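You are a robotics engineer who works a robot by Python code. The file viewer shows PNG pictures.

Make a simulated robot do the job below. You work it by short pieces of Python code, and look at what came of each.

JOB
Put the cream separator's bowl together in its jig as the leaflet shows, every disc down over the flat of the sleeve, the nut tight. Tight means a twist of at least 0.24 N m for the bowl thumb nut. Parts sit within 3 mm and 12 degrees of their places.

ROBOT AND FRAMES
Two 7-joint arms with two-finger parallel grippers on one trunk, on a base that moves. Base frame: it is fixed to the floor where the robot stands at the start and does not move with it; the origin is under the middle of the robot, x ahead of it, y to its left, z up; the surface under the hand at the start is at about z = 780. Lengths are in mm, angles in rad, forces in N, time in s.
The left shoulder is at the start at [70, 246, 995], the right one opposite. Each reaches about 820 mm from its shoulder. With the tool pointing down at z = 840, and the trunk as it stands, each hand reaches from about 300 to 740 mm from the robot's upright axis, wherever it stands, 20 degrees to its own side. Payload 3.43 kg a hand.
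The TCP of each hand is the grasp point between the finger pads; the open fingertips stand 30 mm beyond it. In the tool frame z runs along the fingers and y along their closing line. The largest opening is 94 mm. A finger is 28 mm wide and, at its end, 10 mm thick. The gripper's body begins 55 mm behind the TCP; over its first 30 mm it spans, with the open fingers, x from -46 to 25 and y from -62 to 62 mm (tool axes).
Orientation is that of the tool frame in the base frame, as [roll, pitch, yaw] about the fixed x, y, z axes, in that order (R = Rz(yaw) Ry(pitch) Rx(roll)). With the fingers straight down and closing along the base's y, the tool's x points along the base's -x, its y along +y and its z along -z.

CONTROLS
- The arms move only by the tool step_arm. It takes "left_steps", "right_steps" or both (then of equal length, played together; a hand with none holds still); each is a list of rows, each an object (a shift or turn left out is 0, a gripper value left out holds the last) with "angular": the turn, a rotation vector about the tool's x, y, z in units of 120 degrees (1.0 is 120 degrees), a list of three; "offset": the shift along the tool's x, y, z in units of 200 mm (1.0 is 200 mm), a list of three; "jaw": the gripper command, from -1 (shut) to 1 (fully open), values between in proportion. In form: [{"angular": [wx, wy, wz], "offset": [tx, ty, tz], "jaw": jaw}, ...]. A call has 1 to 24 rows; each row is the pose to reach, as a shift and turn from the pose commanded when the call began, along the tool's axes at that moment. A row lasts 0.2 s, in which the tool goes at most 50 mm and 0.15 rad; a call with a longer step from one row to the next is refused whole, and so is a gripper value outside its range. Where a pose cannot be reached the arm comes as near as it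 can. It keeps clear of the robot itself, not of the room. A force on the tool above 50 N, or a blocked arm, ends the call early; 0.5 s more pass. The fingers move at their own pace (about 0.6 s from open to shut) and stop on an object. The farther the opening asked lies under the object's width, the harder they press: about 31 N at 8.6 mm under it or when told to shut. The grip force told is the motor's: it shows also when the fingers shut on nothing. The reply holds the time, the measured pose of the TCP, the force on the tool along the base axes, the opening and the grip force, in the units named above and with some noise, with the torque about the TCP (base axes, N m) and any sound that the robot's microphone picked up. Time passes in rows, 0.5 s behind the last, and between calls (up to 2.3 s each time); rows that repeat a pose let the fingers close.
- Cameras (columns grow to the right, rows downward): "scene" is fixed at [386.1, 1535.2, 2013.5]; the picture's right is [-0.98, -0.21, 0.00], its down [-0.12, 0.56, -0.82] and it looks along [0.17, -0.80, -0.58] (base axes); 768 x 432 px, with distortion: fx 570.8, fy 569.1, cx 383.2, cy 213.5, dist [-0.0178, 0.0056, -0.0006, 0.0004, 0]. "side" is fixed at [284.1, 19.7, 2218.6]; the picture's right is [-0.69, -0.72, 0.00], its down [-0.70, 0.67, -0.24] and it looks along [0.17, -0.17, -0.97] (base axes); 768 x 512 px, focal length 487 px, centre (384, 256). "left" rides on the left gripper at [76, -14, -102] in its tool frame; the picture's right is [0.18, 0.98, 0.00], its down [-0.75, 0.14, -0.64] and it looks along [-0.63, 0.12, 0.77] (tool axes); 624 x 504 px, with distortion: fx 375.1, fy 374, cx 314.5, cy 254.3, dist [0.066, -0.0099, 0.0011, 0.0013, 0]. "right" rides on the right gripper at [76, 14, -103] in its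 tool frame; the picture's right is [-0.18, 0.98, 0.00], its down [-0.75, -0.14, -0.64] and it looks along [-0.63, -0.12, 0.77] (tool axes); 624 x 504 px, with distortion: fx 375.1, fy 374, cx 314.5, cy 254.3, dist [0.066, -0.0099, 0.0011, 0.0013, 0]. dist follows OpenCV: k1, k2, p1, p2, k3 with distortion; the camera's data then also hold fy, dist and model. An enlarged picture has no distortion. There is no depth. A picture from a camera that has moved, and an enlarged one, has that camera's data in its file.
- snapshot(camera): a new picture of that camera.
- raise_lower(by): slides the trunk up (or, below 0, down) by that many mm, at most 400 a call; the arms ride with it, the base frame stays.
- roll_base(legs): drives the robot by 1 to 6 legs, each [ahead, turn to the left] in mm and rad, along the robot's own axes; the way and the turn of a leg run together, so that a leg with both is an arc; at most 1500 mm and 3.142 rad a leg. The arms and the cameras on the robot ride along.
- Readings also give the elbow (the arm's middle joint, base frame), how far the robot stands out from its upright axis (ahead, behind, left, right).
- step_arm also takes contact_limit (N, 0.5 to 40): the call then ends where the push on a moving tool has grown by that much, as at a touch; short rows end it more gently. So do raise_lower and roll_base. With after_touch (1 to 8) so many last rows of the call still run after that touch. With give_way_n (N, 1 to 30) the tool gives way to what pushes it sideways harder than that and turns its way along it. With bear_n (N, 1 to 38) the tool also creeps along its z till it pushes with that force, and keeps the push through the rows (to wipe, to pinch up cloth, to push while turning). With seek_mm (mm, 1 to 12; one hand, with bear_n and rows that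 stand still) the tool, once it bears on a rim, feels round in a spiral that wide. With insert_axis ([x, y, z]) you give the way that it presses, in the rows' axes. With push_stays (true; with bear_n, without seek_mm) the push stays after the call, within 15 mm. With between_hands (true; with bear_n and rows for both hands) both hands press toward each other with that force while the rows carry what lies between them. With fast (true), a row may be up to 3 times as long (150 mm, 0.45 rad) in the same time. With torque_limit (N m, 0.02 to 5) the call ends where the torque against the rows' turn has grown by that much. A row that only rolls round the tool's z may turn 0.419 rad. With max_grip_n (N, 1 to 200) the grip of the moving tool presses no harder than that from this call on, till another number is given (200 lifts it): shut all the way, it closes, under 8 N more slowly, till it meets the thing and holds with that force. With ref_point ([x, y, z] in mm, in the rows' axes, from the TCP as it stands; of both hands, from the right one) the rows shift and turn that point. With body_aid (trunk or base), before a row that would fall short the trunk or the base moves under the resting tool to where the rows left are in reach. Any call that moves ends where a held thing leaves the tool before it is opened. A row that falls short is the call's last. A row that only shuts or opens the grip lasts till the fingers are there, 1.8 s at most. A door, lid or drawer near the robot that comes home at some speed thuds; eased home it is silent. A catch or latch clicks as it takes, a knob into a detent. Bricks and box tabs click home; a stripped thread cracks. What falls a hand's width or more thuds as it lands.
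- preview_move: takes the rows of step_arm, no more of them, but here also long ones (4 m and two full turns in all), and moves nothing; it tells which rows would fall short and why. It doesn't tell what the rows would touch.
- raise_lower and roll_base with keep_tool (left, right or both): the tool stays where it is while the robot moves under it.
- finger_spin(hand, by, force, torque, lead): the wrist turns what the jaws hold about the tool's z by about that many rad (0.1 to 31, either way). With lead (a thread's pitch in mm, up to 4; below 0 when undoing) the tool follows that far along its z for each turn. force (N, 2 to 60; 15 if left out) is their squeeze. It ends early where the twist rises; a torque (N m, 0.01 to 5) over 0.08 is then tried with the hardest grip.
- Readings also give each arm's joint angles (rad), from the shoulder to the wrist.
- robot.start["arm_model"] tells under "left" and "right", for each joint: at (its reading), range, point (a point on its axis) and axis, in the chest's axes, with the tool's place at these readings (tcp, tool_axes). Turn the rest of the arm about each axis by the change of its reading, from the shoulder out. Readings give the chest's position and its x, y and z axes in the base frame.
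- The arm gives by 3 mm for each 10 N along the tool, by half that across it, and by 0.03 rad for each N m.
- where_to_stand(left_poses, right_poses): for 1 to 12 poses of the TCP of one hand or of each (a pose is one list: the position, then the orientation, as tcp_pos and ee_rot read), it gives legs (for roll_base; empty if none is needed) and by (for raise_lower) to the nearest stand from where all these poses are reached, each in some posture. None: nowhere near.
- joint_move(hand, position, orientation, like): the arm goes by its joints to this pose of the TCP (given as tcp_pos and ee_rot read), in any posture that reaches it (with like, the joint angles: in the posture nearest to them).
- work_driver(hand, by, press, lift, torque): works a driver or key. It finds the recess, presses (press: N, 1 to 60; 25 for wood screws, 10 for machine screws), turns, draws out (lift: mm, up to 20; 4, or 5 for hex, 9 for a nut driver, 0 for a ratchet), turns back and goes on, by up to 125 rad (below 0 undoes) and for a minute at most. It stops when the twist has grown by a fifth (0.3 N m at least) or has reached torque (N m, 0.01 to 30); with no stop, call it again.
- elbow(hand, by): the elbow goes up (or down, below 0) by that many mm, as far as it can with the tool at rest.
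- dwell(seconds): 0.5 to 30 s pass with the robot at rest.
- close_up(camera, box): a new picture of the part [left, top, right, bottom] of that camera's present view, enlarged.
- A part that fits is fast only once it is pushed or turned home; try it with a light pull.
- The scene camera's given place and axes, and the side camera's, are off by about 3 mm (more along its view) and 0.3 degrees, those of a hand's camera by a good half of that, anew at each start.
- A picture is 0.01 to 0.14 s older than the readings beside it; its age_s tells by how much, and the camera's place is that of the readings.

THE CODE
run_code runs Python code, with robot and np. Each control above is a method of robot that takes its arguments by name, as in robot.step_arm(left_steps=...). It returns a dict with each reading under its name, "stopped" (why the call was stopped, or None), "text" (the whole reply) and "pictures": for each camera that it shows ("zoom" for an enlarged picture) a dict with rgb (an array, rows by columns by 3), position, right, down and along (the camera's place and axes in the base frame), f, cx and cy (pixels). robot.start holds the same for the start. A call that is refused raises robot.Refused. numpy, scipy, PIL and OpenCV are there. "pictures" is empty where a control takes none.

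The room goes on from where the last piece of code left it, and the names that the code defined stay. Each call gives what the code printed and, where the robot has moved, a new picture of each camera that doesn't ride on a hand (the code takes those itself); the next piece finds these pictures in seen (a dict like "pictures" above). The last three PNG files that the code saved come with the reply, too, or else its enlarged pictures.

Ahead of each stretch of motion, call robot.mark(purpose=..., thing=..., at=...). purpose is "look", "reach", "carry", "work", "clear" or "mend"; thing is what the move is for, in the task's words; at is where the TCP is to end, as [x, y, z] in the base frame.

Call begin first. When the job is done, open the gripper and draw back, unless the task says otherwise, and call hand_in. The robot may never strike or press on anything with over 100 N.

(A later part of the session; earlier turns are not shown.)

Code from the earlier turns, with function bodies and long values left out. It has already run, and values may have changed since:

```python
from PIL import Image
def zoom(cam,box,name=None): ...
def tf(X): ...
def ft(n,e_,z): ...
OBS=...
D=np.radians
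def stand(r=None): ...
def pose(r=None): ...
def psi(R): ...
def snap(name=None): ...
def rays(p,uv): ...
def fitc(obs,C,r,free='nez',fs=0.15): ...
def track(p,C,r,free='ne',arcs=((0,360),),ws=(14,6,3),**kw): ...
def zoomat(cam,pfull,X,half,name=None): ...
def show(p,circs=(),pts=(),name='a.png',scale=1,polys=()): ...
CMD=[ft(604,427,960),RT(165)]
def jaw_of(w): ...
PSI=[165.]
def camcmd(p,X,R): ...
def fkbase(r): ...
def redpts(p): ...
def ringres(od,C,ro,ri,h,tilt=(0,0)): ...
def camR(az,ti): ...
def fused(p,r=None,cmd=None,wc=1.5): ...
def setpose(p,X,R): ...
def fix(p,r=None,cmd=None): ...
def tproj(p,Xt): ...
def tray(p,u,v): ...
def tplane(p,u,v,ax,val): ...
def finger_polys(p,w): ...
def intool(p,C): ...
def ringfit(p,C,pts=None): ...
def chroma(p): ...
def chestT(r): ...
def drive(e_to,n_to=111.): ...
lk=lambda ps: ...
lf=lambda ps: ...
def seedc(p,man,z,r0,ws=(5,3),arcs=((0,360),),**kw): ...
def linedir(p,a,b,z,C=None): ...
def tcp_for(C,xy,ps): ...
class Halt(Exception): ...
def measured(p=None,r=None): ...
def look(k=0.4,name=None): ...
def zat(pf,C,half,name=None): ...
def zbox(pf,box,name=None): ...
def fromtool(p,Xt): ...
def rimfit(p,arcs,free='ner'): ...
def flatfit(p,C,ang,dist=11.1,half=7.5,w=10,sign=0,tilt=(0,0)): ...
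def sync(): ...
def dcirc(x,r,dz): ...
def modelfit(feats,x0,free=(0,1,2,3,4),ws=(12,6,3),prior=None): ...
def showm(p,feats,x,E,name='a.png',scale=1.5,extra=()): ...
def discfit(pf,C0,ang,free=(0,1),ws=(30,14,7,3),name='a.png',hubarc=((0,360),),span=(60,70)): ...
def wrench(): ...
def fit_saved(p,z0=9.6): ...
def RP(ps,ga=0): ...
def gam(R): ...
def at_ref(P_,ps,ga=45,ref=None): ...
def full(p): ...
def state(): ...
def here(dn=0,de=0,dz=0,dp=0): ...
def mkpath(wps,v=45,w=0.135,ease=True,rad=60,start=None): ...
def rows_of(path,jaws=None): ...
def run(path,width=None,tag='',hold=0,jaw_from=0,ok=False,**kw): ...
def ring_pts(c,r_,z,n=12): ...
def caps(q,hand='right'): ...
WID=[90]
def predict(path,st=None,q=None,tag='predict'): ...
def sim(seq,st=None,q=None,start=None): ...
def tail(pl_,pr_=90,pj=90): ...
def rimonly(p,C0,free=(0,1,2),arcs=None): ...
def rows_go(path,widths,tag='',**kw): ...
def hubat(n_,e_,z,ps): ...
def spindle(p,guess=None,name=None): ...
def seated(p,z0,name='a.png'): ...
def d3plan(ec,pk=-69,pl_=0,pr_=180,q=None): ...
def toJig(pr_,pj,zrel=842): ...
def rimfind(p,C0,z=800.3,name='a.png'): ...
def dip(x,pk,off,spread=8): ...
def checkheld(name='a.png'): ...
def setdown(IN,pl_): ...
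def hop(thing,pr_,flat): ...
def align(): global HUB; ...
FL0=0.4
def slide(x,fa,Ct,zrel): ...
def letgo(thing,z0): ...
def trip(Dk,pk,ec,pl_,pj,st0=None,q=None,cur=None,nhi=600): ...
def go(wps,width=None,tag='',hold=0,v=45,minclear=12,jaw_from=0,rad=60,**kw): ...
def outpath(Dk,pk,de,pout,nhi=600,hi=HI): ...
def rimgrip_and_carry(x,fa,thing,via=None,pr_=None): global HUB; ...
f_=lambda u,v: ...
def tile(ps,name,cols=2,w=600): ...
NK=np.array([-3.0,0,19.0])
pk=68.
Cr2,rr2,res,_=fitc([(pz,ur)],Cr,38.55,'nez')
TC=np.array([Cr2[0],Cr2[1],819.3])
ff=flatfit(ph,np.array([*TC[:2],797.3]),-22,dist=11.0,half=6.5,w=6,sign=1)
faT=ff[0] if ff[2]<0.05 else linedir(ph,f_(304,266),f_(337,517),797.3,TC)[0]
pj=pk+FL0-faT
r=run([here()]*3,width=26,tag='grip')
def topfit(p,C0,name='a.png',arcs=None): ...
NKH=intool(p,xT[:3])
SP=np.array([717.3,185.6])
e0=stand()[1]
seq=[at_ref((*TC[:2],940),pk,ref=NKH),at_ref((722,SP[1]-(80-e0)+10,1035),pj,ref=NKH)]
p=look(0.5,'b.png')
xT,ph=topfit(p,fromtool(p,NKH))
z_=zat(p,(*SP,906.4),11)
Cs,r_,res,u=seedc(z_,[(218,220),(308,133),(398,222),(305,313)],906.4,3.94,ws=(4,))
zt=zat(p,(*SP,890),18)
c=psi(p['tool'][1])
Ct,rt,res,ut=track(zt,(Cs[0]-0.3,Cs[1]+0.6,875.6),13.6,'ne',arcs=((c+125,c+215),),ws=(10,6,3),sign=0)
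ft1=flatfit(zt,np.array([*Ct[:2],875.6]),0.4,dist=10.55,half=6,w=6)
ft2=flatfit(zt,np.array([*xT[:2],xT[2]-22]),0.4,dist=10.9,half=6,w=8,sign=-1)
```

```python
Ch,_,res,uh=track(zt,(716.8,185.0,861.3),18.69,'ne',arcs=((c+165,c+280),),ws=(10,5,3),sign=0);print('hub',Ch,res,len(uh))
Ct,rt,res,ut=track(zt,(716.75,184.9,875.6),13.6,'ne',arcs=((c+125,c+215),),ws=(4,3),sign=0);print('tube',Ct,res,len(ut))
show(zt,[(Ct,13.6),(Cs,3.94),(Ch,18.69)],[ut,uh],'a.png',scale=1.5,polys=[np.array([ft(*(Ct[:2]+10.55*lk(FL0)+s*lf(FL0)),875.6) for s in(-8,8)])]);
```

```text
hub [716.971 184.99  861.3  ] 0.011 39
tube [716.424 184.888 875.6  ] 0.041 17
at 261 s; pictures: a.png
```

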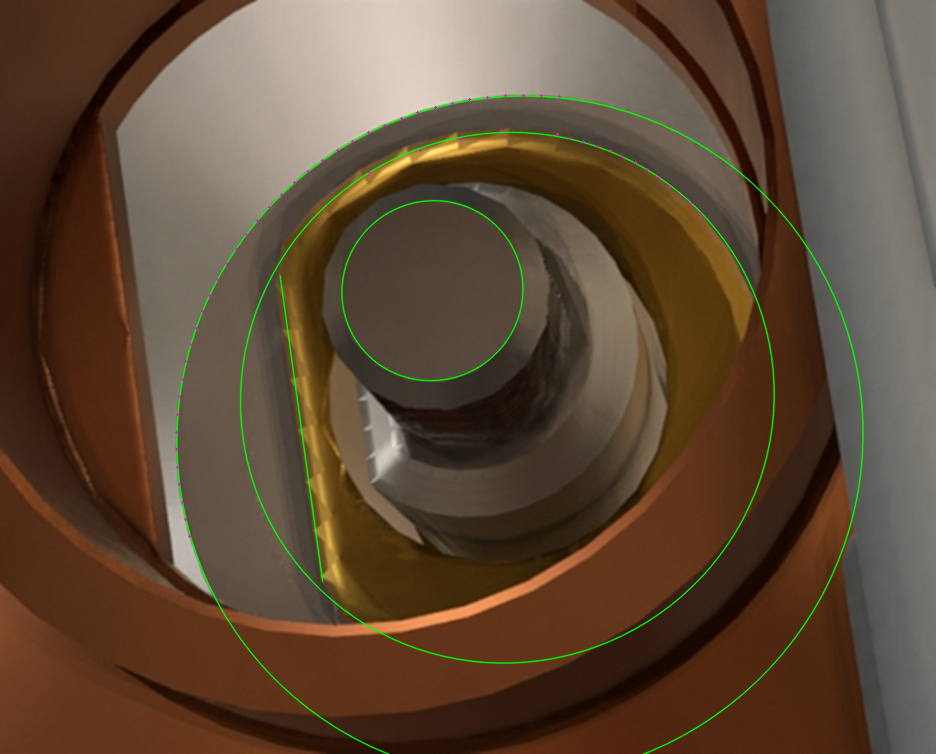

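```python
NKH=intool(p,xT[:3]);tg=np.array([716.85,184.9]);ps=PSI[0]+0.3
r=go([at_ref((*tg,925),ps,ref=NKH),at_ref((*tg,881.5),ps,ref=NKH)],tag='slide',v=5,rad=3,contact_limit=4)
print('neck top',tf(CMD[0]+CMD[1]@NKH),'measured',tf(pose()[0]+pose()[1]@NKH))
p=snap('b.png');ph=zoom('right',(250,140,410,300),'a.png')
```

```text
predict q [ 2.06  0.38 -0.97  1.85  0.3  -0.95 -0.81] err 0.0 (28, 'fing', 'spindle') rows 14 maxstep 0.01 min|j6| 0.95 elb z 108
slide t 264.1 stop: stopped in row 14 (right hand): the force on the tool changed by as much as was asked; the commanded pose now lies on the row's line, as far along as the tool got | tcp [716.4 196.7 897.3] psi 90.6 zaxis [ 0.006 -0.705] | F [ 0.5 -0.4  1.7] T [-0.03  0.01  0.  ] w 35.2 g 27.3
    q [ 2.08  0.38 -0.97  1.85  0.29 -0.95 -0.8 ] elb [ 483.  382. 1272.] stand [ 108.4   78.4   89.7 1161.3] (28, 'fing', 'spindle')
     {"right joints allow a turn about the tool's z of": [4.363, -3.142], 'stopped in row 14 (right hand)': "the force on the tool changed by as much as was asked; the commanded pose now lies on the row's line, as far along as the tool got"}
neck top [716.85  184.9   883.599] measured [716.41  186.185 883.047]
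at 264 s; pictures: scene, side, b.png, a.png
```

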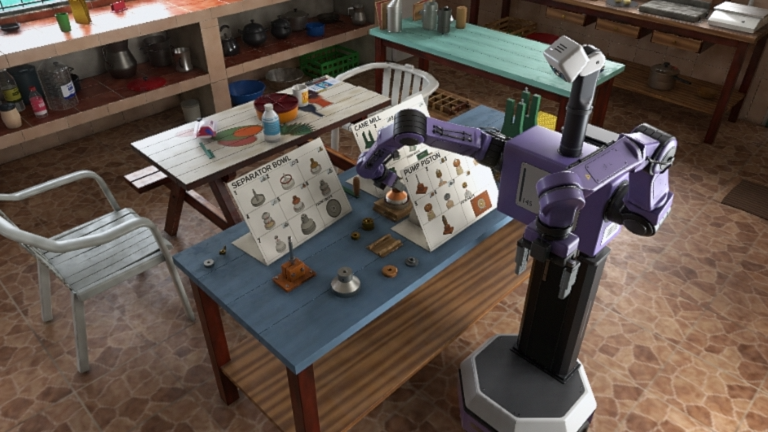

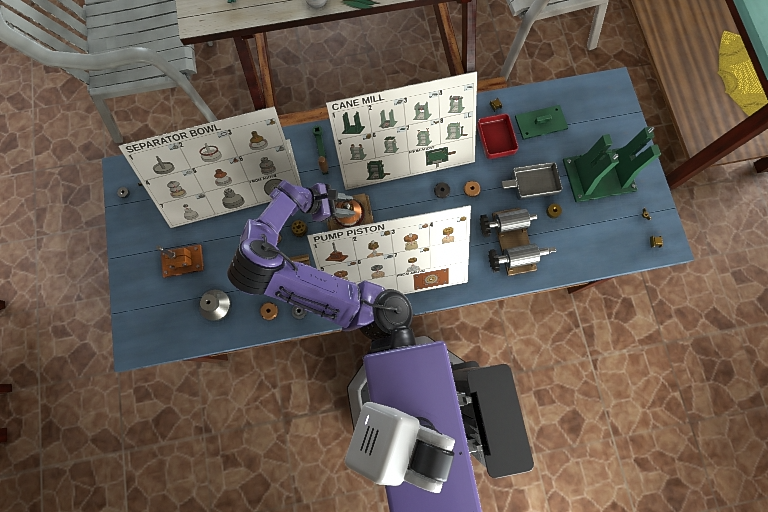

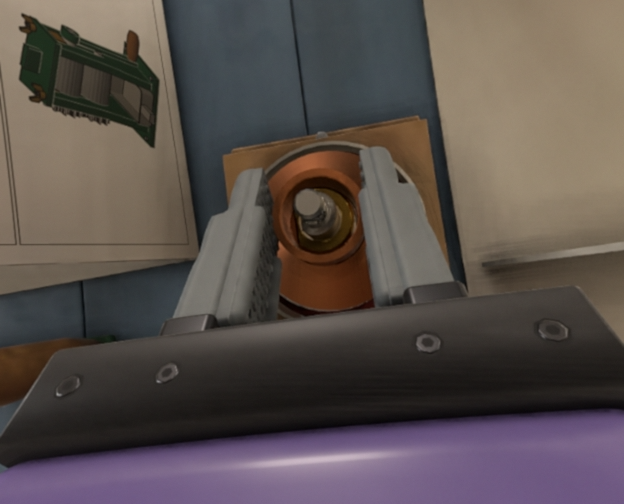

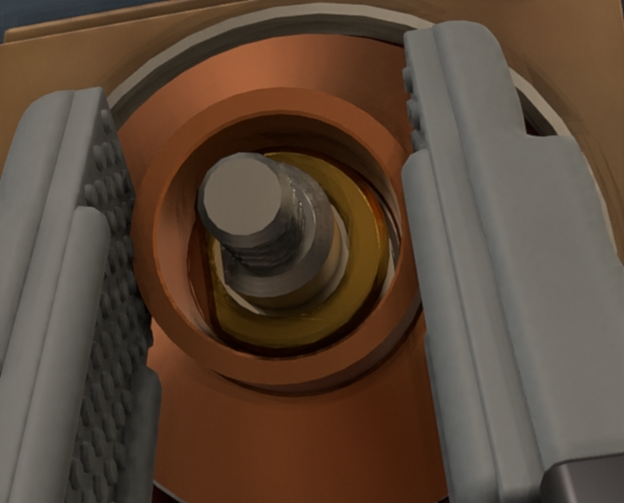

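```python
robot.mark(purpose='clear',thing='top disc',at=(CMD[0]+[0,0,85]).round().tolist())
run([here()]*2,width=76,tag='let go')
p=look(0.3);xT2,ph=topfit(p,fromtool(p,NKH),'c.png')
zs=zoom('scene',(326,262,364,298),'a.png');zd=zoom('side',(196,287,234,323),'b.png')
print(zs['rgb'].shape,zd['rgb'].shape)
```

```text
let go t 265.5 stop: None | tcp [716.4 196.8 897.1] psi 90.6 zaxis [ 0.007 -0.705] | F [ 0.4 -0.2 -0.6] T [ 0.    0.04 -0.02] w 76.2 g 0.0
    q [ 2.08  0.38 -0.97  1.85  0.29 -0.95 -0.8 ] elb [ 485.  381. 1271.] stand [ 108.5   78.4   89.7 1161.4] (28, 'fing', 'spindle')
     {'left_mean force': [0.02, 0.0, 0.04], 'right_mean force': [-0.09, 0.13, 0.08], "right joints allow a turn about the tool's z of": [4.363, -3.142]}
   meas-est [-0.21  0.87  0.07] [ 0.003 -0.002  0.003]
neck [716.91 185.11 883.4 ] 0.017 [-2.71 -0.03 17.7 ] | all [716.868 185.15  883.697   0.007   0.008] 0.035 [-2.53  0.01 17.46]
(435, 768, 3) (512, 768, 3)
at 266 s; pictures: scene, side, c.png, a.png, b.png
```

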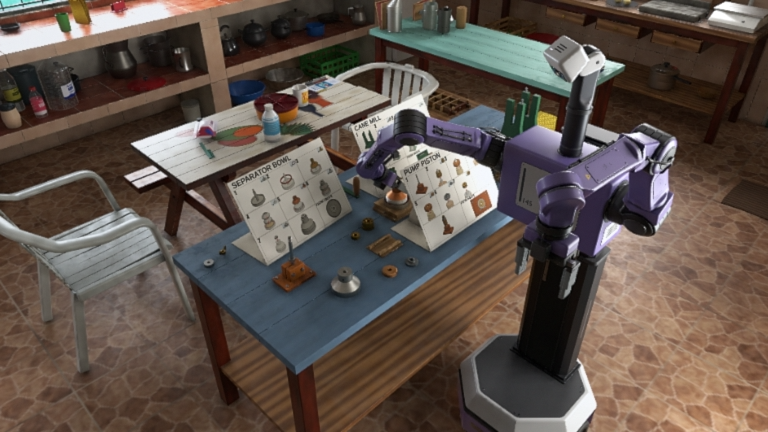

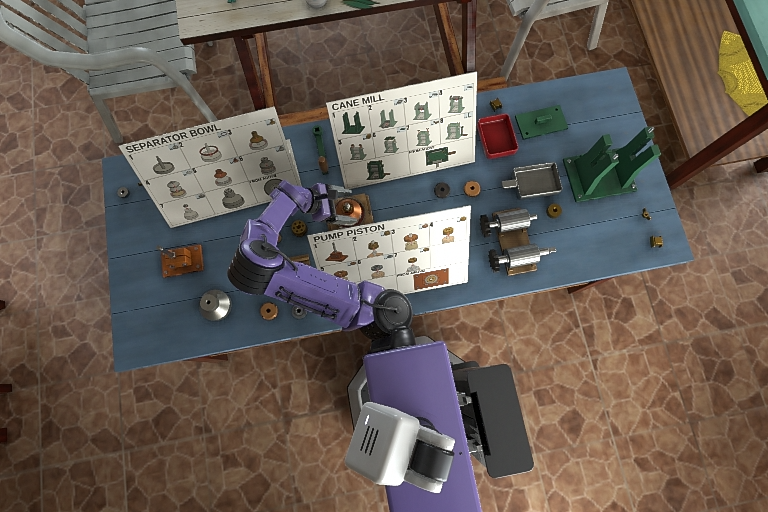

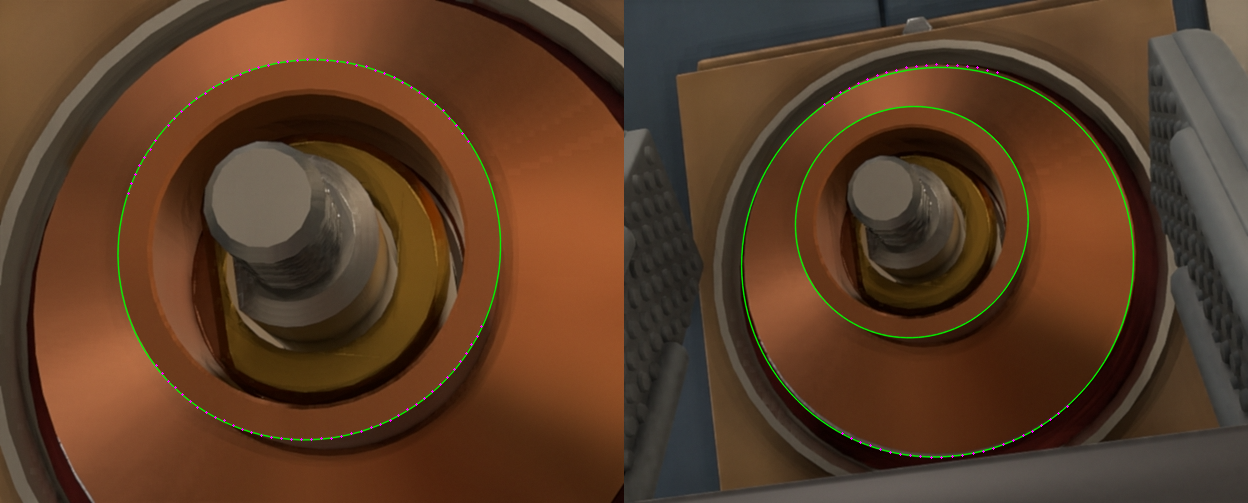

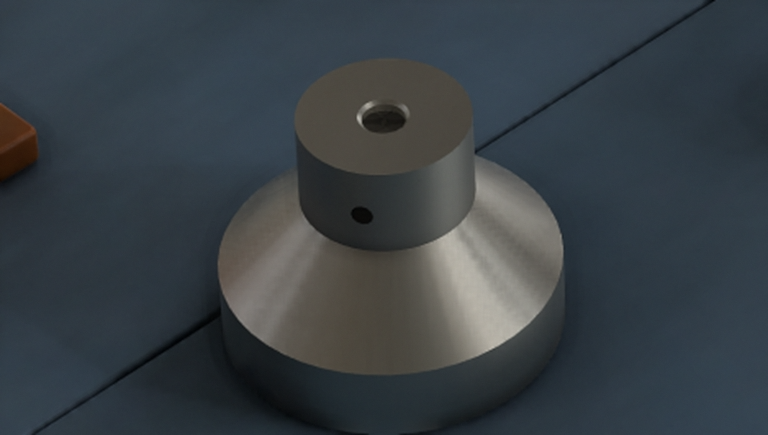

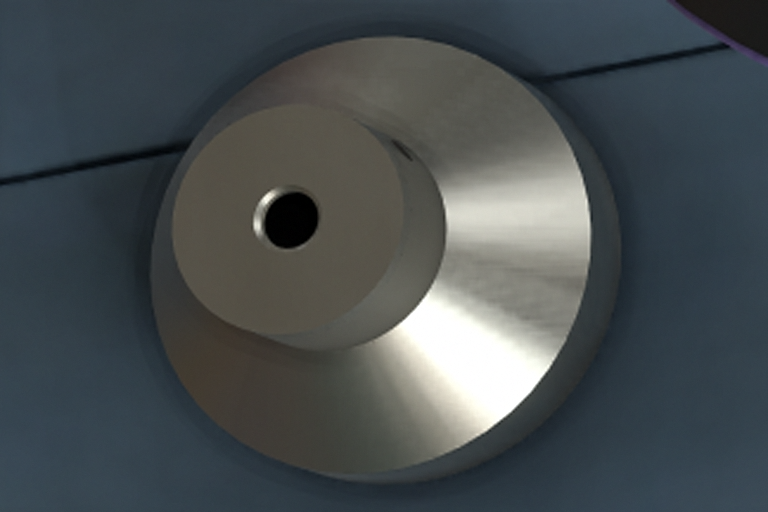

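```python
def cylhit(pic,uv,C,r):
    o,d=rays(pic,np.array([uv],float));o=np.array(o).reshape(-1,3)[0];d=np.array(d).reshape(-1,3)[0]
    a=d[:2]@d[:2];b=2*d[:2]@(o[:2]-C[:2]);c_=(o[:2]-C[:2])@(o[:2]-C[:2])-r*r;t=(-b-np.sqrt(b*b-4*a*c_))/(2*a);P=o+t*d
    return np.degrees(np.arctan2(P[1]-C[1],P[0]-C[0])).round(1),P[2].round(1)
Ca,ra,res,_=seedc(zs,[(294,115),(385,58),(474,115),(385,175)],851,23,ws=None);print(Ca,ra,cylhit(zs,(362,214),Ca,ra))
Cb,rb,res,_=seedc(zd,[(173,225),(300,103),(404,205),(280,335)],851,23,ws=(5,3));print(Cb,rb,cylhit(zd,(403,150),Cb,rb))
```

```text
[520.132 637.316 851.   ] 23.00572985264846 (np.float64(122.9), np.float64(837.5))
[520.832 620.382 851.   ] 22.919841007598567 (np.float64(-55.4), np.float64(834.3))
at 266 s; pictures: none, as the robot has not moved
```

```python
HD=np.array([521.5,622.]);ps0=PSI[0];SP=np.array([717.1,184.8])
def nkref(ga,depth=16):
    # neck-top centre in the tool frame, the finger's lowest point `depth` below it
    g=D(ga);up=np.array([np.sin(g),0,-np.cos(g)]);low=np.array([-14 if ga>5 else 0,0,30.])
    return low+depth*up
for pk_,ga in [(34,45),(50,45),(20,45),(34,30)]:
    print('---',pk_,ga);WID[0]=76;ref=nkref(ga);pj_=pk_+56
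    A=lambda P,ps:at_ref(P,ps,ga,ref=ref)
    sim([('out',[at_ref((*SP,950),ps0,ref=NK),A((680,380,990),(ps0+pk_)/2),A((*HD,970),pk_),A((*HD,882),pk_)]),('in',[A((*HD,851),pk_)]),
      ('up',[A((*HD,960),pk_),A((690,380,1005),(pk_+pj_)/2),A((*SP,1005),pj_),A((*SP,925),pj_)]),('jig',[A((*SP,897),pj_)])])
```

```text
--- 34 45
   out q [ 1.54  0.49  0.01  0.33  1.25 -2.39  1.39] err 15.4 (17, 'fing2', 'hood') rows 16 maxstep 0.3 min|j6| 0.99 elb z -37
   in q [ 1.49  0.5   0.04  0.33  1.18 -2.3   1.3 ] err 21.0 (-10, 'fing2', 'hood') rows 1 maxstep 0.09 min|j6| 2.3 elb z -50
   up q [ 2.89  0.73 -0.97  1.89 -0.54 -1.4  -0.02] err 16.7 (11, 'fing2', 'hood') rows 16 maxstep 0.36 min|j6| 1.4 elb z 189
   jig q [ 2.84  0.81 -0.94  1.86 -0.59 -1.36  0.01] err 0.0 (28, 'fing', 'spindle') rows 1 maxstep 0.07 min|j6| 1.36 elb z 170
--- 50 45
   out q [ 1.51  0.43 -0.01  0.26  1.21 -2.51  1.26] err 23.0 (16, 'fing2', 'hood') rows 16 maxstep 0.47 min|j6| 0.99 elb z -45
   in q [ 1.5   0.42 -0.09  0.32  1.17 -2.37  1.12] err 31.0 (-11, 'fing2', 'hood') rows 1 maxstep 0.14 min|j6| 2.37 elb z -48
   up q [ 2.87  0.64 -0.96  2.05 -0.78 -1.21 -0.12] err 28.7 (12, 'fing2', 'hood') rows 16 maxstep 0.5 min|j6| 1.21 elb z 205
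   jig q [ 2.8   0.71 -0.92  2.02 -0.82 -1.17 -0.08] err 0.0 (8, 'wrist', 'pump') rows 1 maxstep 0.07 min|j6| 1.17 elb z 186
--- 20 45
   out q [ 1.61  0.44 -0.32  0.49  1.59 -2.26  1.39] err 0.0 (23, 'wrist', 'rod') rows 16 maxstep 0.26 min|j6| 0.99 elb z -17
   in q [ 1.39  0.48 -0.21  0.19  1.66 -2.36  1.54] err 0.2 (-4, 'wrist', 'rod') rows 1 maxstep 0.3 min|j6| 2.36 elb z -74
   up q [ 2.13  0.41 -1.09  1.76  0.47 -1.26 -0.68] err 0.0 (16, 'wrist', 'rod') rows 16 maxstep 0.27 min|j6| 1.26 elb z 124
   jig q [ 2.07  0.45 -1.03  1.73  0.47 -1.21 -0.66] err 0.0 (28, 'fing', 'spindle') rows 1 maxstep 0.06 min|j6| 1.21 elb z 107
--- 34 30
   out q [ 1.83  0.23 -0.51  0.85  1.27 -1.88  0.9 ] err 0.0 (24, 'fing', 'hood') rows 16 maxstep 0.17 min|j6| 0.99 elb z 46
   in q [ 1.74  0.24 -0.49  0.79  1.28 -1.85  0.89] err 0.0 (5, 'fing', 'hood') rows 1 maxstep 0.08 min|j6| 1.85 elb z 22
   up q [ 2.38  0.36 -1.16  1.99  0.34 -0.84 -1.06] err 0.0 (19, 'fing', 'hood') rows 16 maxstep 0.21 min|j6| 0.84 elb z 181
   jig q [ 2.33  0.42 -1.11  1.97  0.33 -0.78 -1.05] err 0.0 (28, 'fing2', 'spindle') rows 1 maxstep 0.06 min|j6| 0.78 elb z 165
at 266 s; pictures: none, as the robot has not moved
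```

```python
HOBS=OBS['hood'].copy()
```

```text
at 266 s; pictures: none, as the robot has not moved
```

```python
OBS.pop('hood')
for pk_,ga in [(34,30),(34,25),(30,33)]:
    print('---',pk_,ga);WID[0]=76;ref=nkref(ga,18);pj_=pk_+56
    A=lambda P,ps:at_ref(P,ps,ga,ref=ref)
    sim([('out',[at_ref((*SP,950),ps0,ref=NK),A((680,380,985),(ps0+pk_)/2),A((*HD,960),pk_),A((*HD,884),pk_)]),('in',[A((*HD,851),pk_)]),
      ('up',[A((*HD,950),pk_),A((700,370,1005),(pk_+pj_)/2),A((*SP,1005),pj_),A((*SP,925),pj_)]),('jig',[A((*SP,897),pj_)])])
```

```text
--- 34 30
   out q [ 1.83  0.23 -0.5   0.85  1.26 -1.87  0.9 ] err 0.0 (28, 'fing', 'spindle') rows 15 maxstep 0.18 min|j6| 0.99 elb z 46
   in q [ 1.74  0.25 -0.48  0.79  1.27 -1.84  0.89] err 0.0 (45, 'wrist', 'rod') rows 1 maxstep 0.09 min|j6| 1.84 elb z 21
   up q [ 2.38  0.37 -1.16  1.99  0.33 -0.84 -1.06] err 0.0 (33, 'fing2', 'spindle') rows 16 maxstep 0.22 min|j6| 0.84 elb z 181
   jig q [ 2.33  0.42 -1.11  1.97  0.33 -0.78 -1.05] err 0.0 (28, 'fing2', 'spindle') rows 1 maxstep 0.06 min|j6| 0.78 elb z 164
--- 34 25
   out q [ 1.9   0.17 -0.54  1.    1.2  -1.71  0.79] err 0.0 (28, 'fing', 'spindle') rows 15 maxstep 0.17 min|j6| 0.99 elb z 67
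   in q [ 1.82  0.18 -0.52  0.95  1.21 -1.67  0.77] err 0.0 (63, 'wrist', 'rod') rows 1 maxstep 0.08 min|j6| 1.67 elb z 44
   up q [ 2.47  0.39 -1.2   2.02  0.34 -0.79 -1.13] err 0.0 (33, 'body', 'pump') rows 16 maxstep 0.21 min|j6| 0.79 elb z 195
   jig q [ 2.42  0.45 -1.15  2.    0.33 -0.72 -1.13] err 0.0 (28, 'fing2', 'spindle') rows 1 maxstep 0.07 min|j6| 0.72 elb z 179
--- 30 33
   out q [ 1.8   0.28 -0.47  0.8   1.32 -1.94  1.  ] err 0.0 (28, 'fing', 'spindle') rows 15 maxstep 0.19 min|j6| 0.99 elb z 37
   in q [ 1.7   0.29 -0.45  0.72  1.33 -1.92  0.99] err 0.0 (34, 'wrist', 'rod') rows 1 maxstep 0.1 min|j6| 1.92 elb z 10
   up q [ 2.32  0.37 -1.14  1.95  0.37 -0.93 -0.96] err 0.1 (33, 'fing2', 'spindle') rows 16 maxstep 0.22 min|j6| 0.93 elb z 169
   jig q [ 2.27  0.42 -1.09  1.92  0.37 -0.87 -0.95] err 0.0 (28, 'fing2', 'spindle') rows 1 maxstep 0.06 min|j6| 0.87 elb z 152
at 266 s; pictures: none, as the robot has not moved
```

```python
pk=34.;ga=30;HR=nkref(ga,18);WID[0]=76
AH=lambda P,ps:at_ref(P,ps,30,ref=HR)
robot.mark(purpose='reach',thing='hood',at=ft(*AH((*HD,851),pk)[:3]).round().tolist())
go([at_ref((*SP,955),ps0,ref=NK),AH((680,380,985),(ps0+pk)/2),AH((*HD,960),pk),AH((*HD,884),pk)],width=80,tag='to hood')
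p=look(0.4,'b.png');pz=zat(p,(*HD,830),58,'a.png')
```

```text
predict q [ 1.83  0.23 -0.5   0.85  1.26 -1.88  0.9 ] err 0.0 (28, 'fing', 'spindle') rows 15 maxstep 0.18 min|j6| 0.99 elb z 46
to hood t 269.1 stop: None | tcp [522.9 623.2 899.1] psi 34.2 zaxis [-0.417 -0.278] | F [ 0.2 -0.1  0.6] T [-0.03 -0.02 -0.03] w 80.5 g 0.1
    q [ 1.84  0.25 -0.46  0.86  1.22 -1.86  0.91] elb [ 443.  421. 1209.] stand [ 108.4   78.5   89.7 1161.3] (72, 'tool', 'rod')
     {"right joints allow a turn about the tool's z of": [2.094, -4.014]}
   meas-est [-0.92 -0.39  0.67] [0.003 0.    0.002]
at 269 s; pictures: scene, side, b.png, a.png
```

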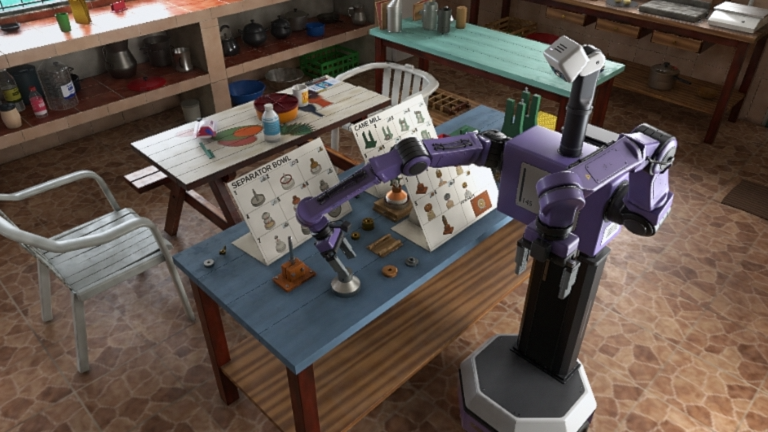

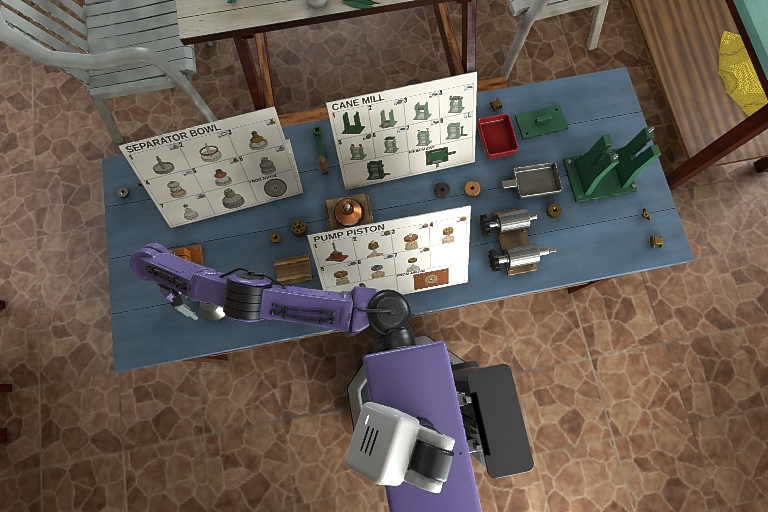

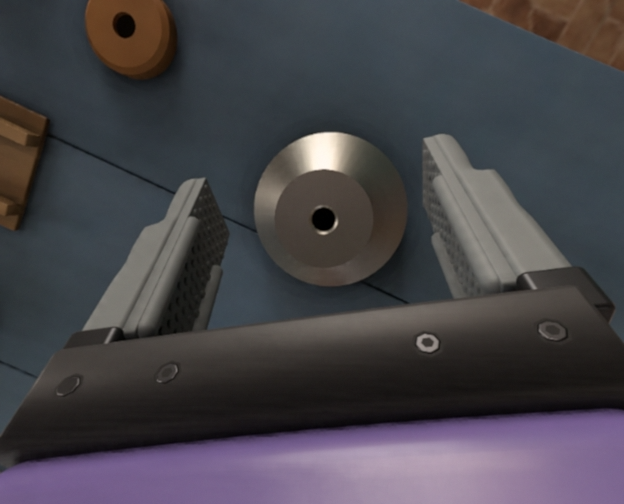

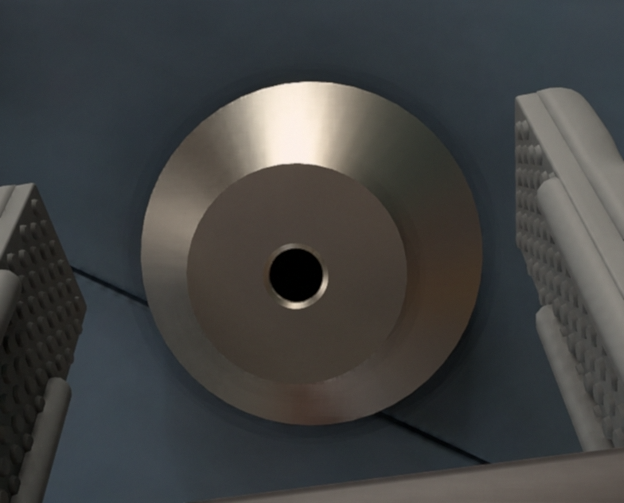

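```python
ph=zat(p,(*HD,851),30)
Cn,rn,res,un=seedc(pz,[(188,272),(298,163),(407,272),(298,383)],851,23,ws=(4,3));Cn,rn,res,un=track(ph,Cn,rn,'ner',ws=(6,3));print('neck',Cn,rn,res)
Co,ro,res,uo=track(ph,Cn,5.45,'ner',ws=(6,3),sign=1);print('hole',Co,ro,res)
Ck,rk,res,uk=seedc(pz,[(141,255),(310,82),(483,252),(312,425)],802,45.5,ws=(4,3));print('skirt',Ck,rk,res)
print(fitc([(pz,uk)],(Cn[0],Cn[1],802),rk,'zr'))
for z in (848,851,854): print(z,fitc([(ph,un)],(Cn[0],Cn[1],z),rn,'ner'))
show(ph,[(Cn,rn),(Co,ro)],[un,uo],'a.png',scale=1.3);
```

```text
neck [522.498 621.441 851.   ] 22.89876035078474 0.027
hole [522.271 621.467 851.   ] 5.597877011957194 0.037
skirt [522.343 621.433 802.   ] 45.194659727950686 0.03
(array([522.498, 621.441, 800.274]), np.float64(45.54411656154428), 0.039, 120)
848 (array([522.825, 621.367, 848.   ]), np.float64(23.293923367738227), 0.027, 113)
851 (array([522.498, 621.441, 851.   ]), np.float64(22.89876035099853), 0.027, 113)
854 (array([522.172, 621.514, 854.   ]), np.float64(22.50359598089111), 0.026, 113)
at 269 s; pictures: a.png
```

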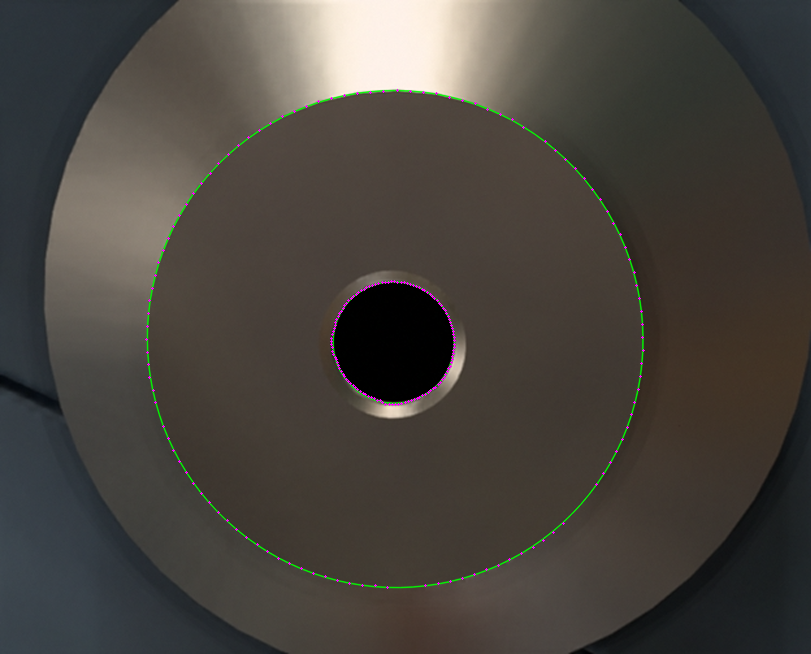

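```python
HC=np.array([Cn[0],Cn[1],851.]);obs1=(ph,un);obsk=(pz,uk)
WID[0]=60
go([AH((*HC[:2],868),pk),AH(HC,pk)],width=58,tag='down',v=14,rad=4)
p=look(0.3);ph=zat(p,HC,30);c=psi(p['tool'][1])
C2,r2,res,u2=track(ph,HC,rn,'ner',arcs=((c+115,c+245),(c-60,c+60)),ws=(12,6,3));print(C2,r2,res)
C3,r3,res,_=fitc([obs1,(ph,u2)],HC,rn,'nezr');print('two views',C3,r3,res,intool(p,C3))
pj=pk+56
robot.mark(purpose='carry',thing='hood',at=ft(*AH((*SP,897),pj)[:3]).round().tolist())
assert abs(C3[2]-851)<3
r=run([here()]*3,width=34,tag='grip');assert 42<r['right_width']<47
run([here(dz=d) for d in (3,9,18,28)],tag='lift')
p=look(0.3,'b.png')
RN=float(np.clip(r3,22.6,23.1))
def hoodfit(p,C0,name='a.png'):
    c=psi(p['tool'][1]);pw=zat(p,(C0[0],C0[1],C0[2]-30),52);ph=zat(p,C0,28)
    fe=[(ph,RN,0,((c+120,c+240),(c-55,c+55)),0),(pw,45.45,-50.3,((c+152,c+208),(c-25,c+25)),0)]
    x,res,E=modelfit(fe[:1],C0,free=(0,1),ws=(24,12,6))
    x,res,E=modelfit(fe[:1],x,free=(0,1,2),ws=(6,3))
    x2,res2,E=modelfit(fe,x,free=(0,1,2,3,4),ws=(8,5,3))
    print('neck',x[:3].round(2),res,intool(p,x[:3]).round(2),'| all',x2.round(3),res2,intool(p,x2[:3]).round(2))
    a_=showm(ph,fe[:1],x2,E[:1],None,1);b_=showm(pw,fe,x2,E,None,1);H=min(len(a_),len(b_))
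    if name: Image.fromarray(np.hstack([a_[:H],b_[:H]])).save(name)
    return x2,ph
xH,ph=hoodfit(p,fromtool(p,HR))
```

```text
predict q [ 1.75  0.27 -0.44  0.79  1.22 -1.83  0.89] err 0.1 (45, 'wrist', 'rod') rows 4 maxstep 0.04 min|j6| 1.83 elb z 23
down t 270.3 stop: None | tcp [525.2 622.7 867. ] psi 34.1 zaxis [-0.418 -0.28 ] | F [0.3 0.6 0.4] T [-0.03 -0.02  0.02] w 58.6 g 0.1
    q [ 1.73  0.26 -0.48  0.78  1.27 -1.85  0.89] elb [ 442.  423. 1179.] stand [ 110.6   78.    89.7 1162.6] (44, 'wrist', 'rod')
     {"right joints allow a turn about the tool's z of": [2.094, -4.014]}
   meas-est [ 0.33 -0.11  0.51] [0.002 0.001 0.001]
[521.797 620.668 851.   ] 22.90058723730019 0.018
two views [524.4   620.976 833.304] 25.226285423610115 0.064 [-15.027  -1.395  29.231]
Traceback (most recent call last):
  File "code137", line 9, in <module>
    assert abs(C3[2]-851)<3
           ^^^^^^^^^^^^^^^^
AssertionError
at 270 s; pictures: scene, side, 534_zoom.png
```

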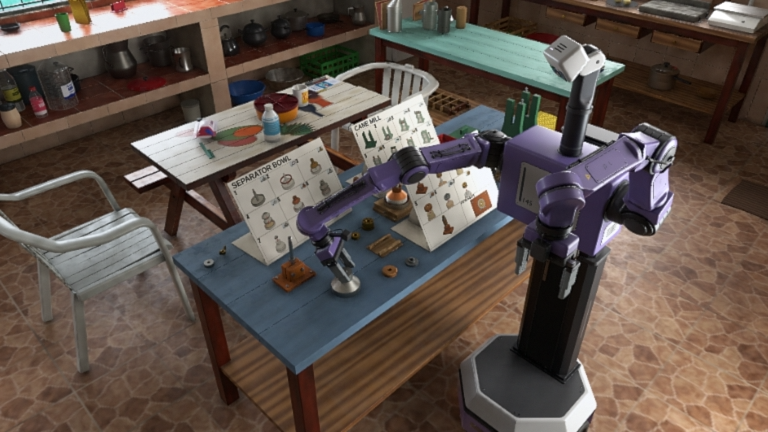

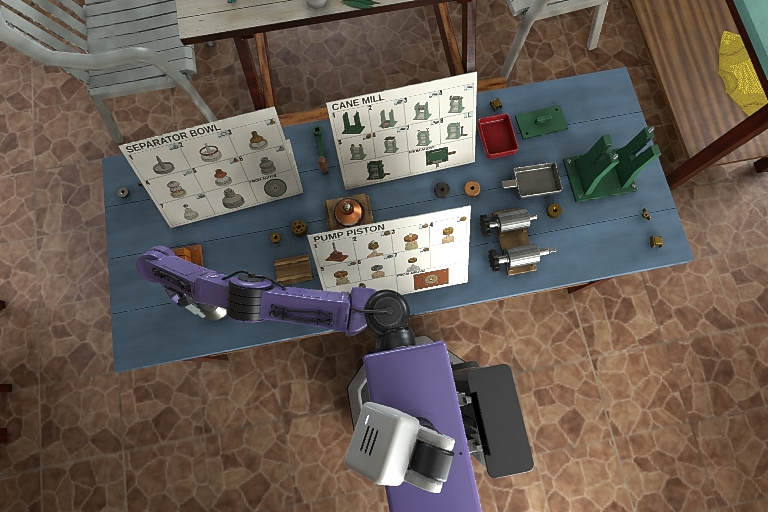

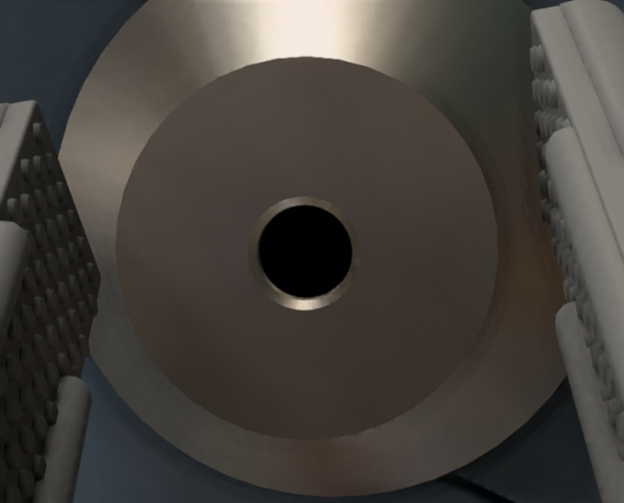

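```python
RN=22.9
r=run([here()]*3,width=34,tag='grip');assert 42<r['right_width']<47
run([here(dz=d) for d in (3,9,18,28)],tag='lift')
p=look(0.3,'b.png')
def hoodfit(p,C0,name='a.png'):
    c=psi(p['tool'][1]);pw=zat(p,(C0[0],C0[1],C0[2]-30),52);ph=zat(p,C0,28)
    fe=[(ph,RN,0,((c+120,c+240),(c-55,c+55)),0),(pw,45.45,-50.3,((c+152,c+208),(c-25,c+25)),0)]
    x,res,E=modelfit(fe[:1],C0,free=(0,1),ws=(24,12,6))
    x,res,E=modelfit(fe[:1],x,free=(0,1,2),ws=(6,3))
    x2,res2,E=modelfit(fe,x,free=(0,1,2,3,4),ws=(8,5,3))
    print('neck',x[:3].round(2),res,intool(p,x[:3]).round(2),'| all',x2.round(3),res2,intool(p,x2[:3]).round(2))
    a_=showm(ph,fe[:1],x2,E[:1],None,1);b_=showm(pw,fe,x2,E,None,1);H=min(len(a_),len(b_))
    if name: Image.fromarray(np.hstack([a_[:H],b_[:H]])).save(name)
    return x2,ph
xH,ph=hoodfit(p,fromtool(p,HR))
```

```text
grip t 271.0 stop: None | tcp [525.2 622.6 867.2] psi 34.2 zaxis [-0.418 -0.28 ] | F [-0.3 -0.7  1.7] T [0.08 0.01 0.  ] w 45.5 g 30.6
    q [ 1.73  0.26 -0.47  0.77  1.27 -1.85  0.89] elb [ 442.  423. 1179.] stand [ 110.4   77.7   89.7 1162.6] (44, 'wrist', 'rod')
     {'left_mean force': [-0.31, -0.27, 0.48], 'right_mean force': [-0.43, -0.41, 0.77], "right joints allow a turn about the tool's z of": [2.094, -4.014]}
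lift t 272.3 stop: None | tcp [525.1 623.3 893.2] psi 34.1 zaxis [-0.417 -0.281] | F [-0.1  0.5 -2.9] T [-0.02 -0.01 -0.01] w 45.5 g 30.9
    q [ 1.81  0.24 -0.48  0.84  1.25 -1.87  0.9 ] elb [ 440.  421. 1201.] stand [ 110.7   78.2   89.7 1162.6] (66, 'wrist', 'rod')
     {"right joints allow a turn about the tool's z of": [2.094, -4.014]}
   meas-est [ 0.19  0.18 -0.84] [0.001 0.002 0.001]
neck [521.7  621.03 878.6 ] 0.022 [-4.28  0.17 15.18] | all [521.683 621.047 878.798  -0.     -0.003] 0.04 [-4.18  0.2  15.01]
at 272 s; pictures: scene, side, b.png, a.png
```

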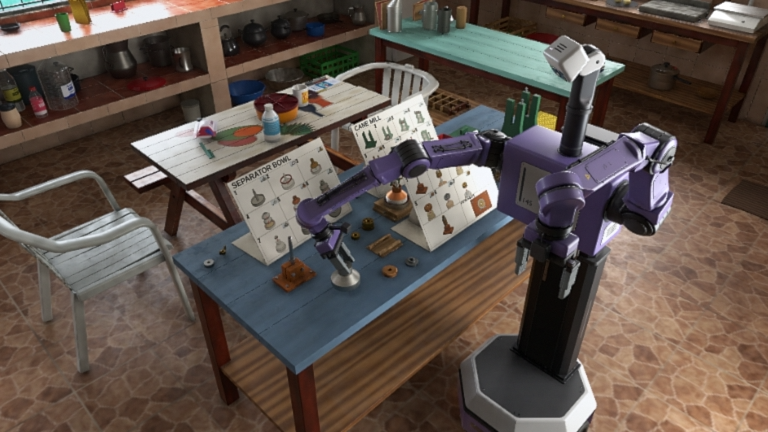

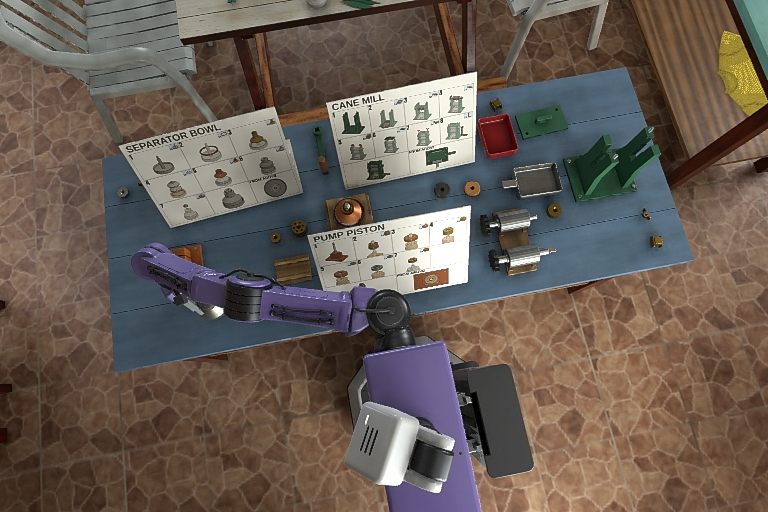

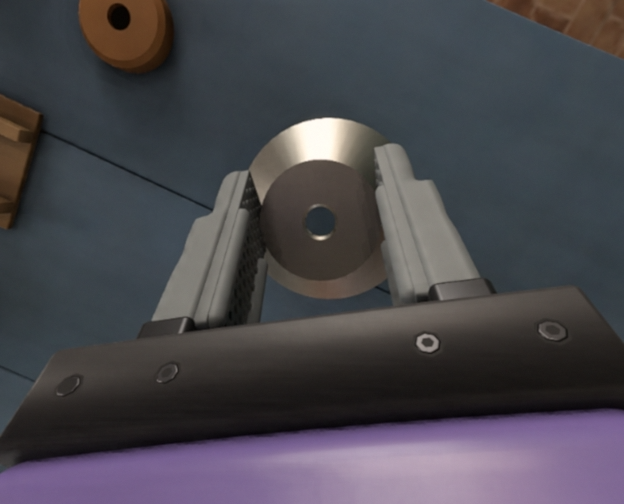

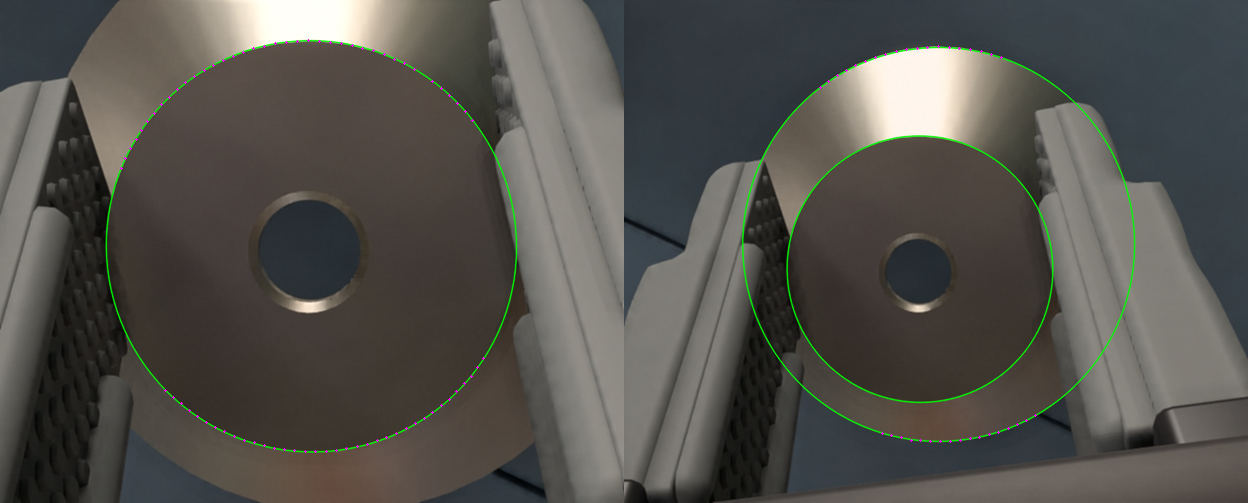

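```python
HRH=np.array([-4.25,0.18,15.1]);AH=lambda P,ps:at_ref(P,ps,30,ref=HRH);WID[0]=90
go([AH((*HC[:2],950),pk),AH((705,370,1008),(pk+pj)/2),AH((*SP,1008),pj),AH((*SP,924),pj)],tag='to jig',rad=45,v=38)
p=look(0.5,'b.png');xH,ph=hoodfit(p,fromtool(p,HRH));z_=zat(p,(*SP,915),10,'c.png')
```

```text
predict q [ 2.4   0.38 -1.15  2.    0.29 -0.83 -1.02] err 0.0 (35, 'body', 'pump') rows 19 maxstep 0.18 min|j6| 0.83 elb z 184
to jig t 276.7 stop: None | tcp [715.9 189.2 938.2] psi 89.6 zaxis [ 0.001 -0.503] | F [-0.1 -0.3 -3.7] T [ 0.02 -0.01 -0.03] w 45.5 g 31.2
    q [ 2.42  0.38 -1.15  2.    0.26 -0.84 -0.99] elb [ 488.  327. 1346.] stand [ 109.5   77.8   89.7 1161.9] (39, 'fing', 'spindle')
     {"right joints allow a turn about the tool's z of": [4.538, -2.618]}
   meas-est [-0.68  0.32 -0.12] [-0.005 -0.001 -0.004]
neck [716.78 185.03 923.89] 0.018 [-4.36  0.18 15.1 ] | all [716.754 185.023 923.992   0.006  -0.001] 0.027 [-4.31  0.21 15.01]
at 277 s; pictures: scene, side, b.png, a.png, c.png
```

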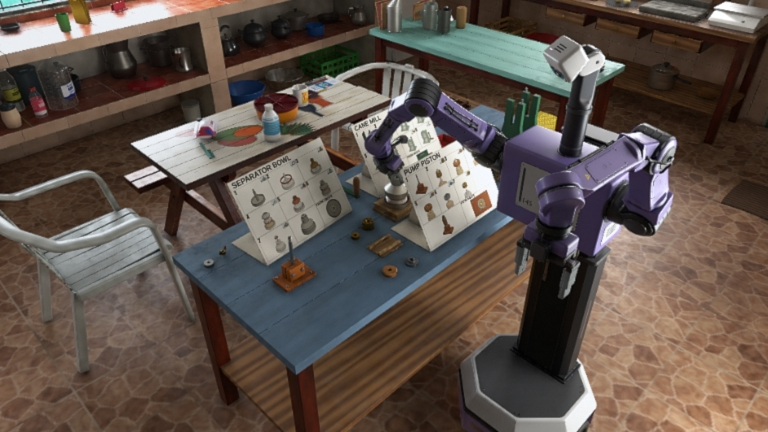

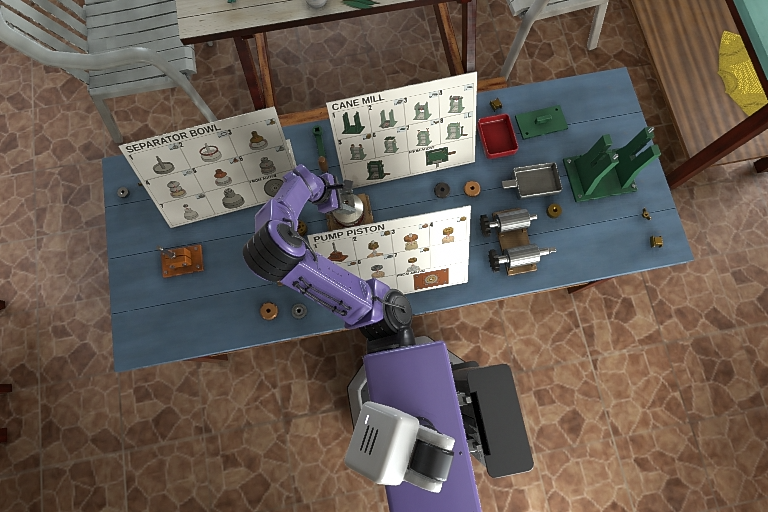

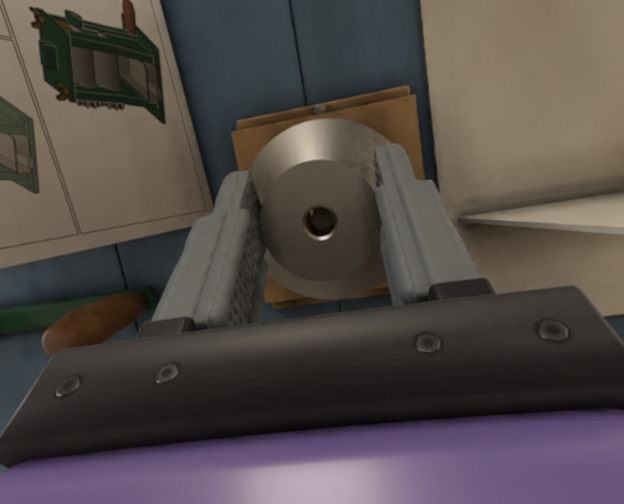

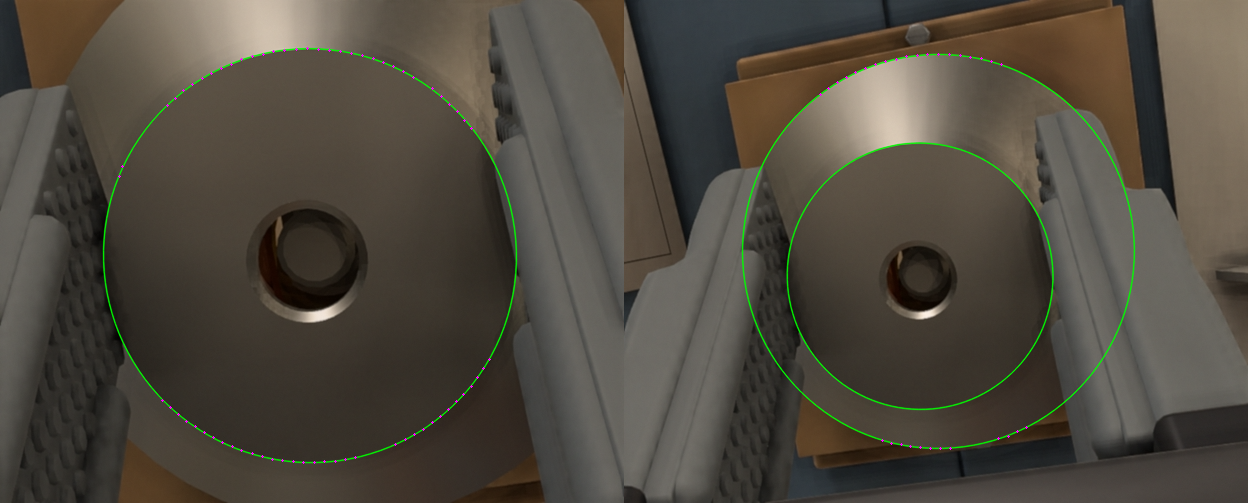

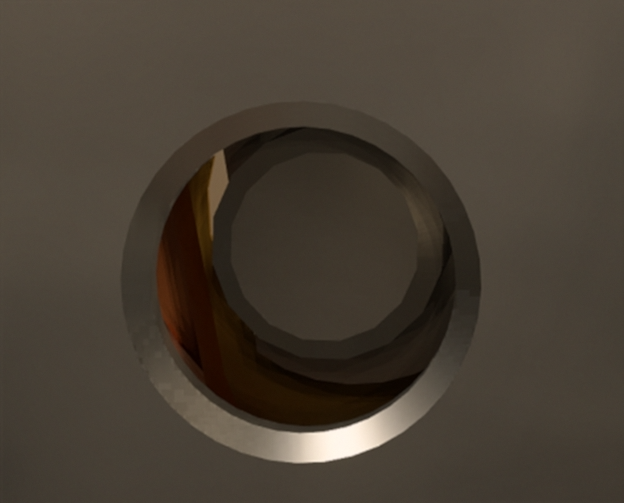

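```python
Cs,r_,res,u=seedc(z_,[(231,245),(325,152),(418,246),(325,341)],906.4,3.94,ws=(4,));print('spindle',Cs,r_,res,'hood',xH[:3])
assert abs(r_-3.95)<0.15 and np.linalg.norm(Cs[:2]-xH[:2])<3
HRH=intool(p,xH[:3]);ps=PSI[0]
r=go([AH((*Cs[:2],917),ps),AH((*Cs[:2],893.5),ps)],tag='lower',v=4,rad=2,contact_limit=6)
print('neck top',tf(CMD[0]+CMD[1]@HRH),'measured',tf(pose()[0]+pose()[1]@HRH))
p=snap('b.png');ph=zoom('right',(240,140,400,300),'a.png')
```

```text
spindle [717.181 185.102 906.4  ] 3.9517214523516606 0.019 hood [716.754 185.023 923.992]
   predict q [ 2.36  0.45 -1.09  1.97  0.26 -0.77 -0.99] err 0.0 (35, 'fing2', 'spindle') rows 10 maxstep 0.01 min|j6| 0.77 elb z 167
lower t 278.9 stop: None | tcp [717.1 188.4 910.7] psi 89.9 zaxis [ 0.002 -0.504] | F [ 1.4 -0.4  1.5] T [-0.03  0.11 -0.01] w 45.5 g 31.3
    q [ 2.36  0.44 -1.1   1.97  0.26 -0.78 -0.98] elb [ 503.  332. 1333.] stand [ 109.3   77.6   89.7 1162. ] (35, 'fing', 'spindle')
     {"right joints allow a turn about the tool's z of": [4.538, -2.618]}
neck top [717.181 185.102 893.5  ] measured [716.957 184.58  895.56 ]
at 279 s; pictures: scene, side, b.png, a.png
```

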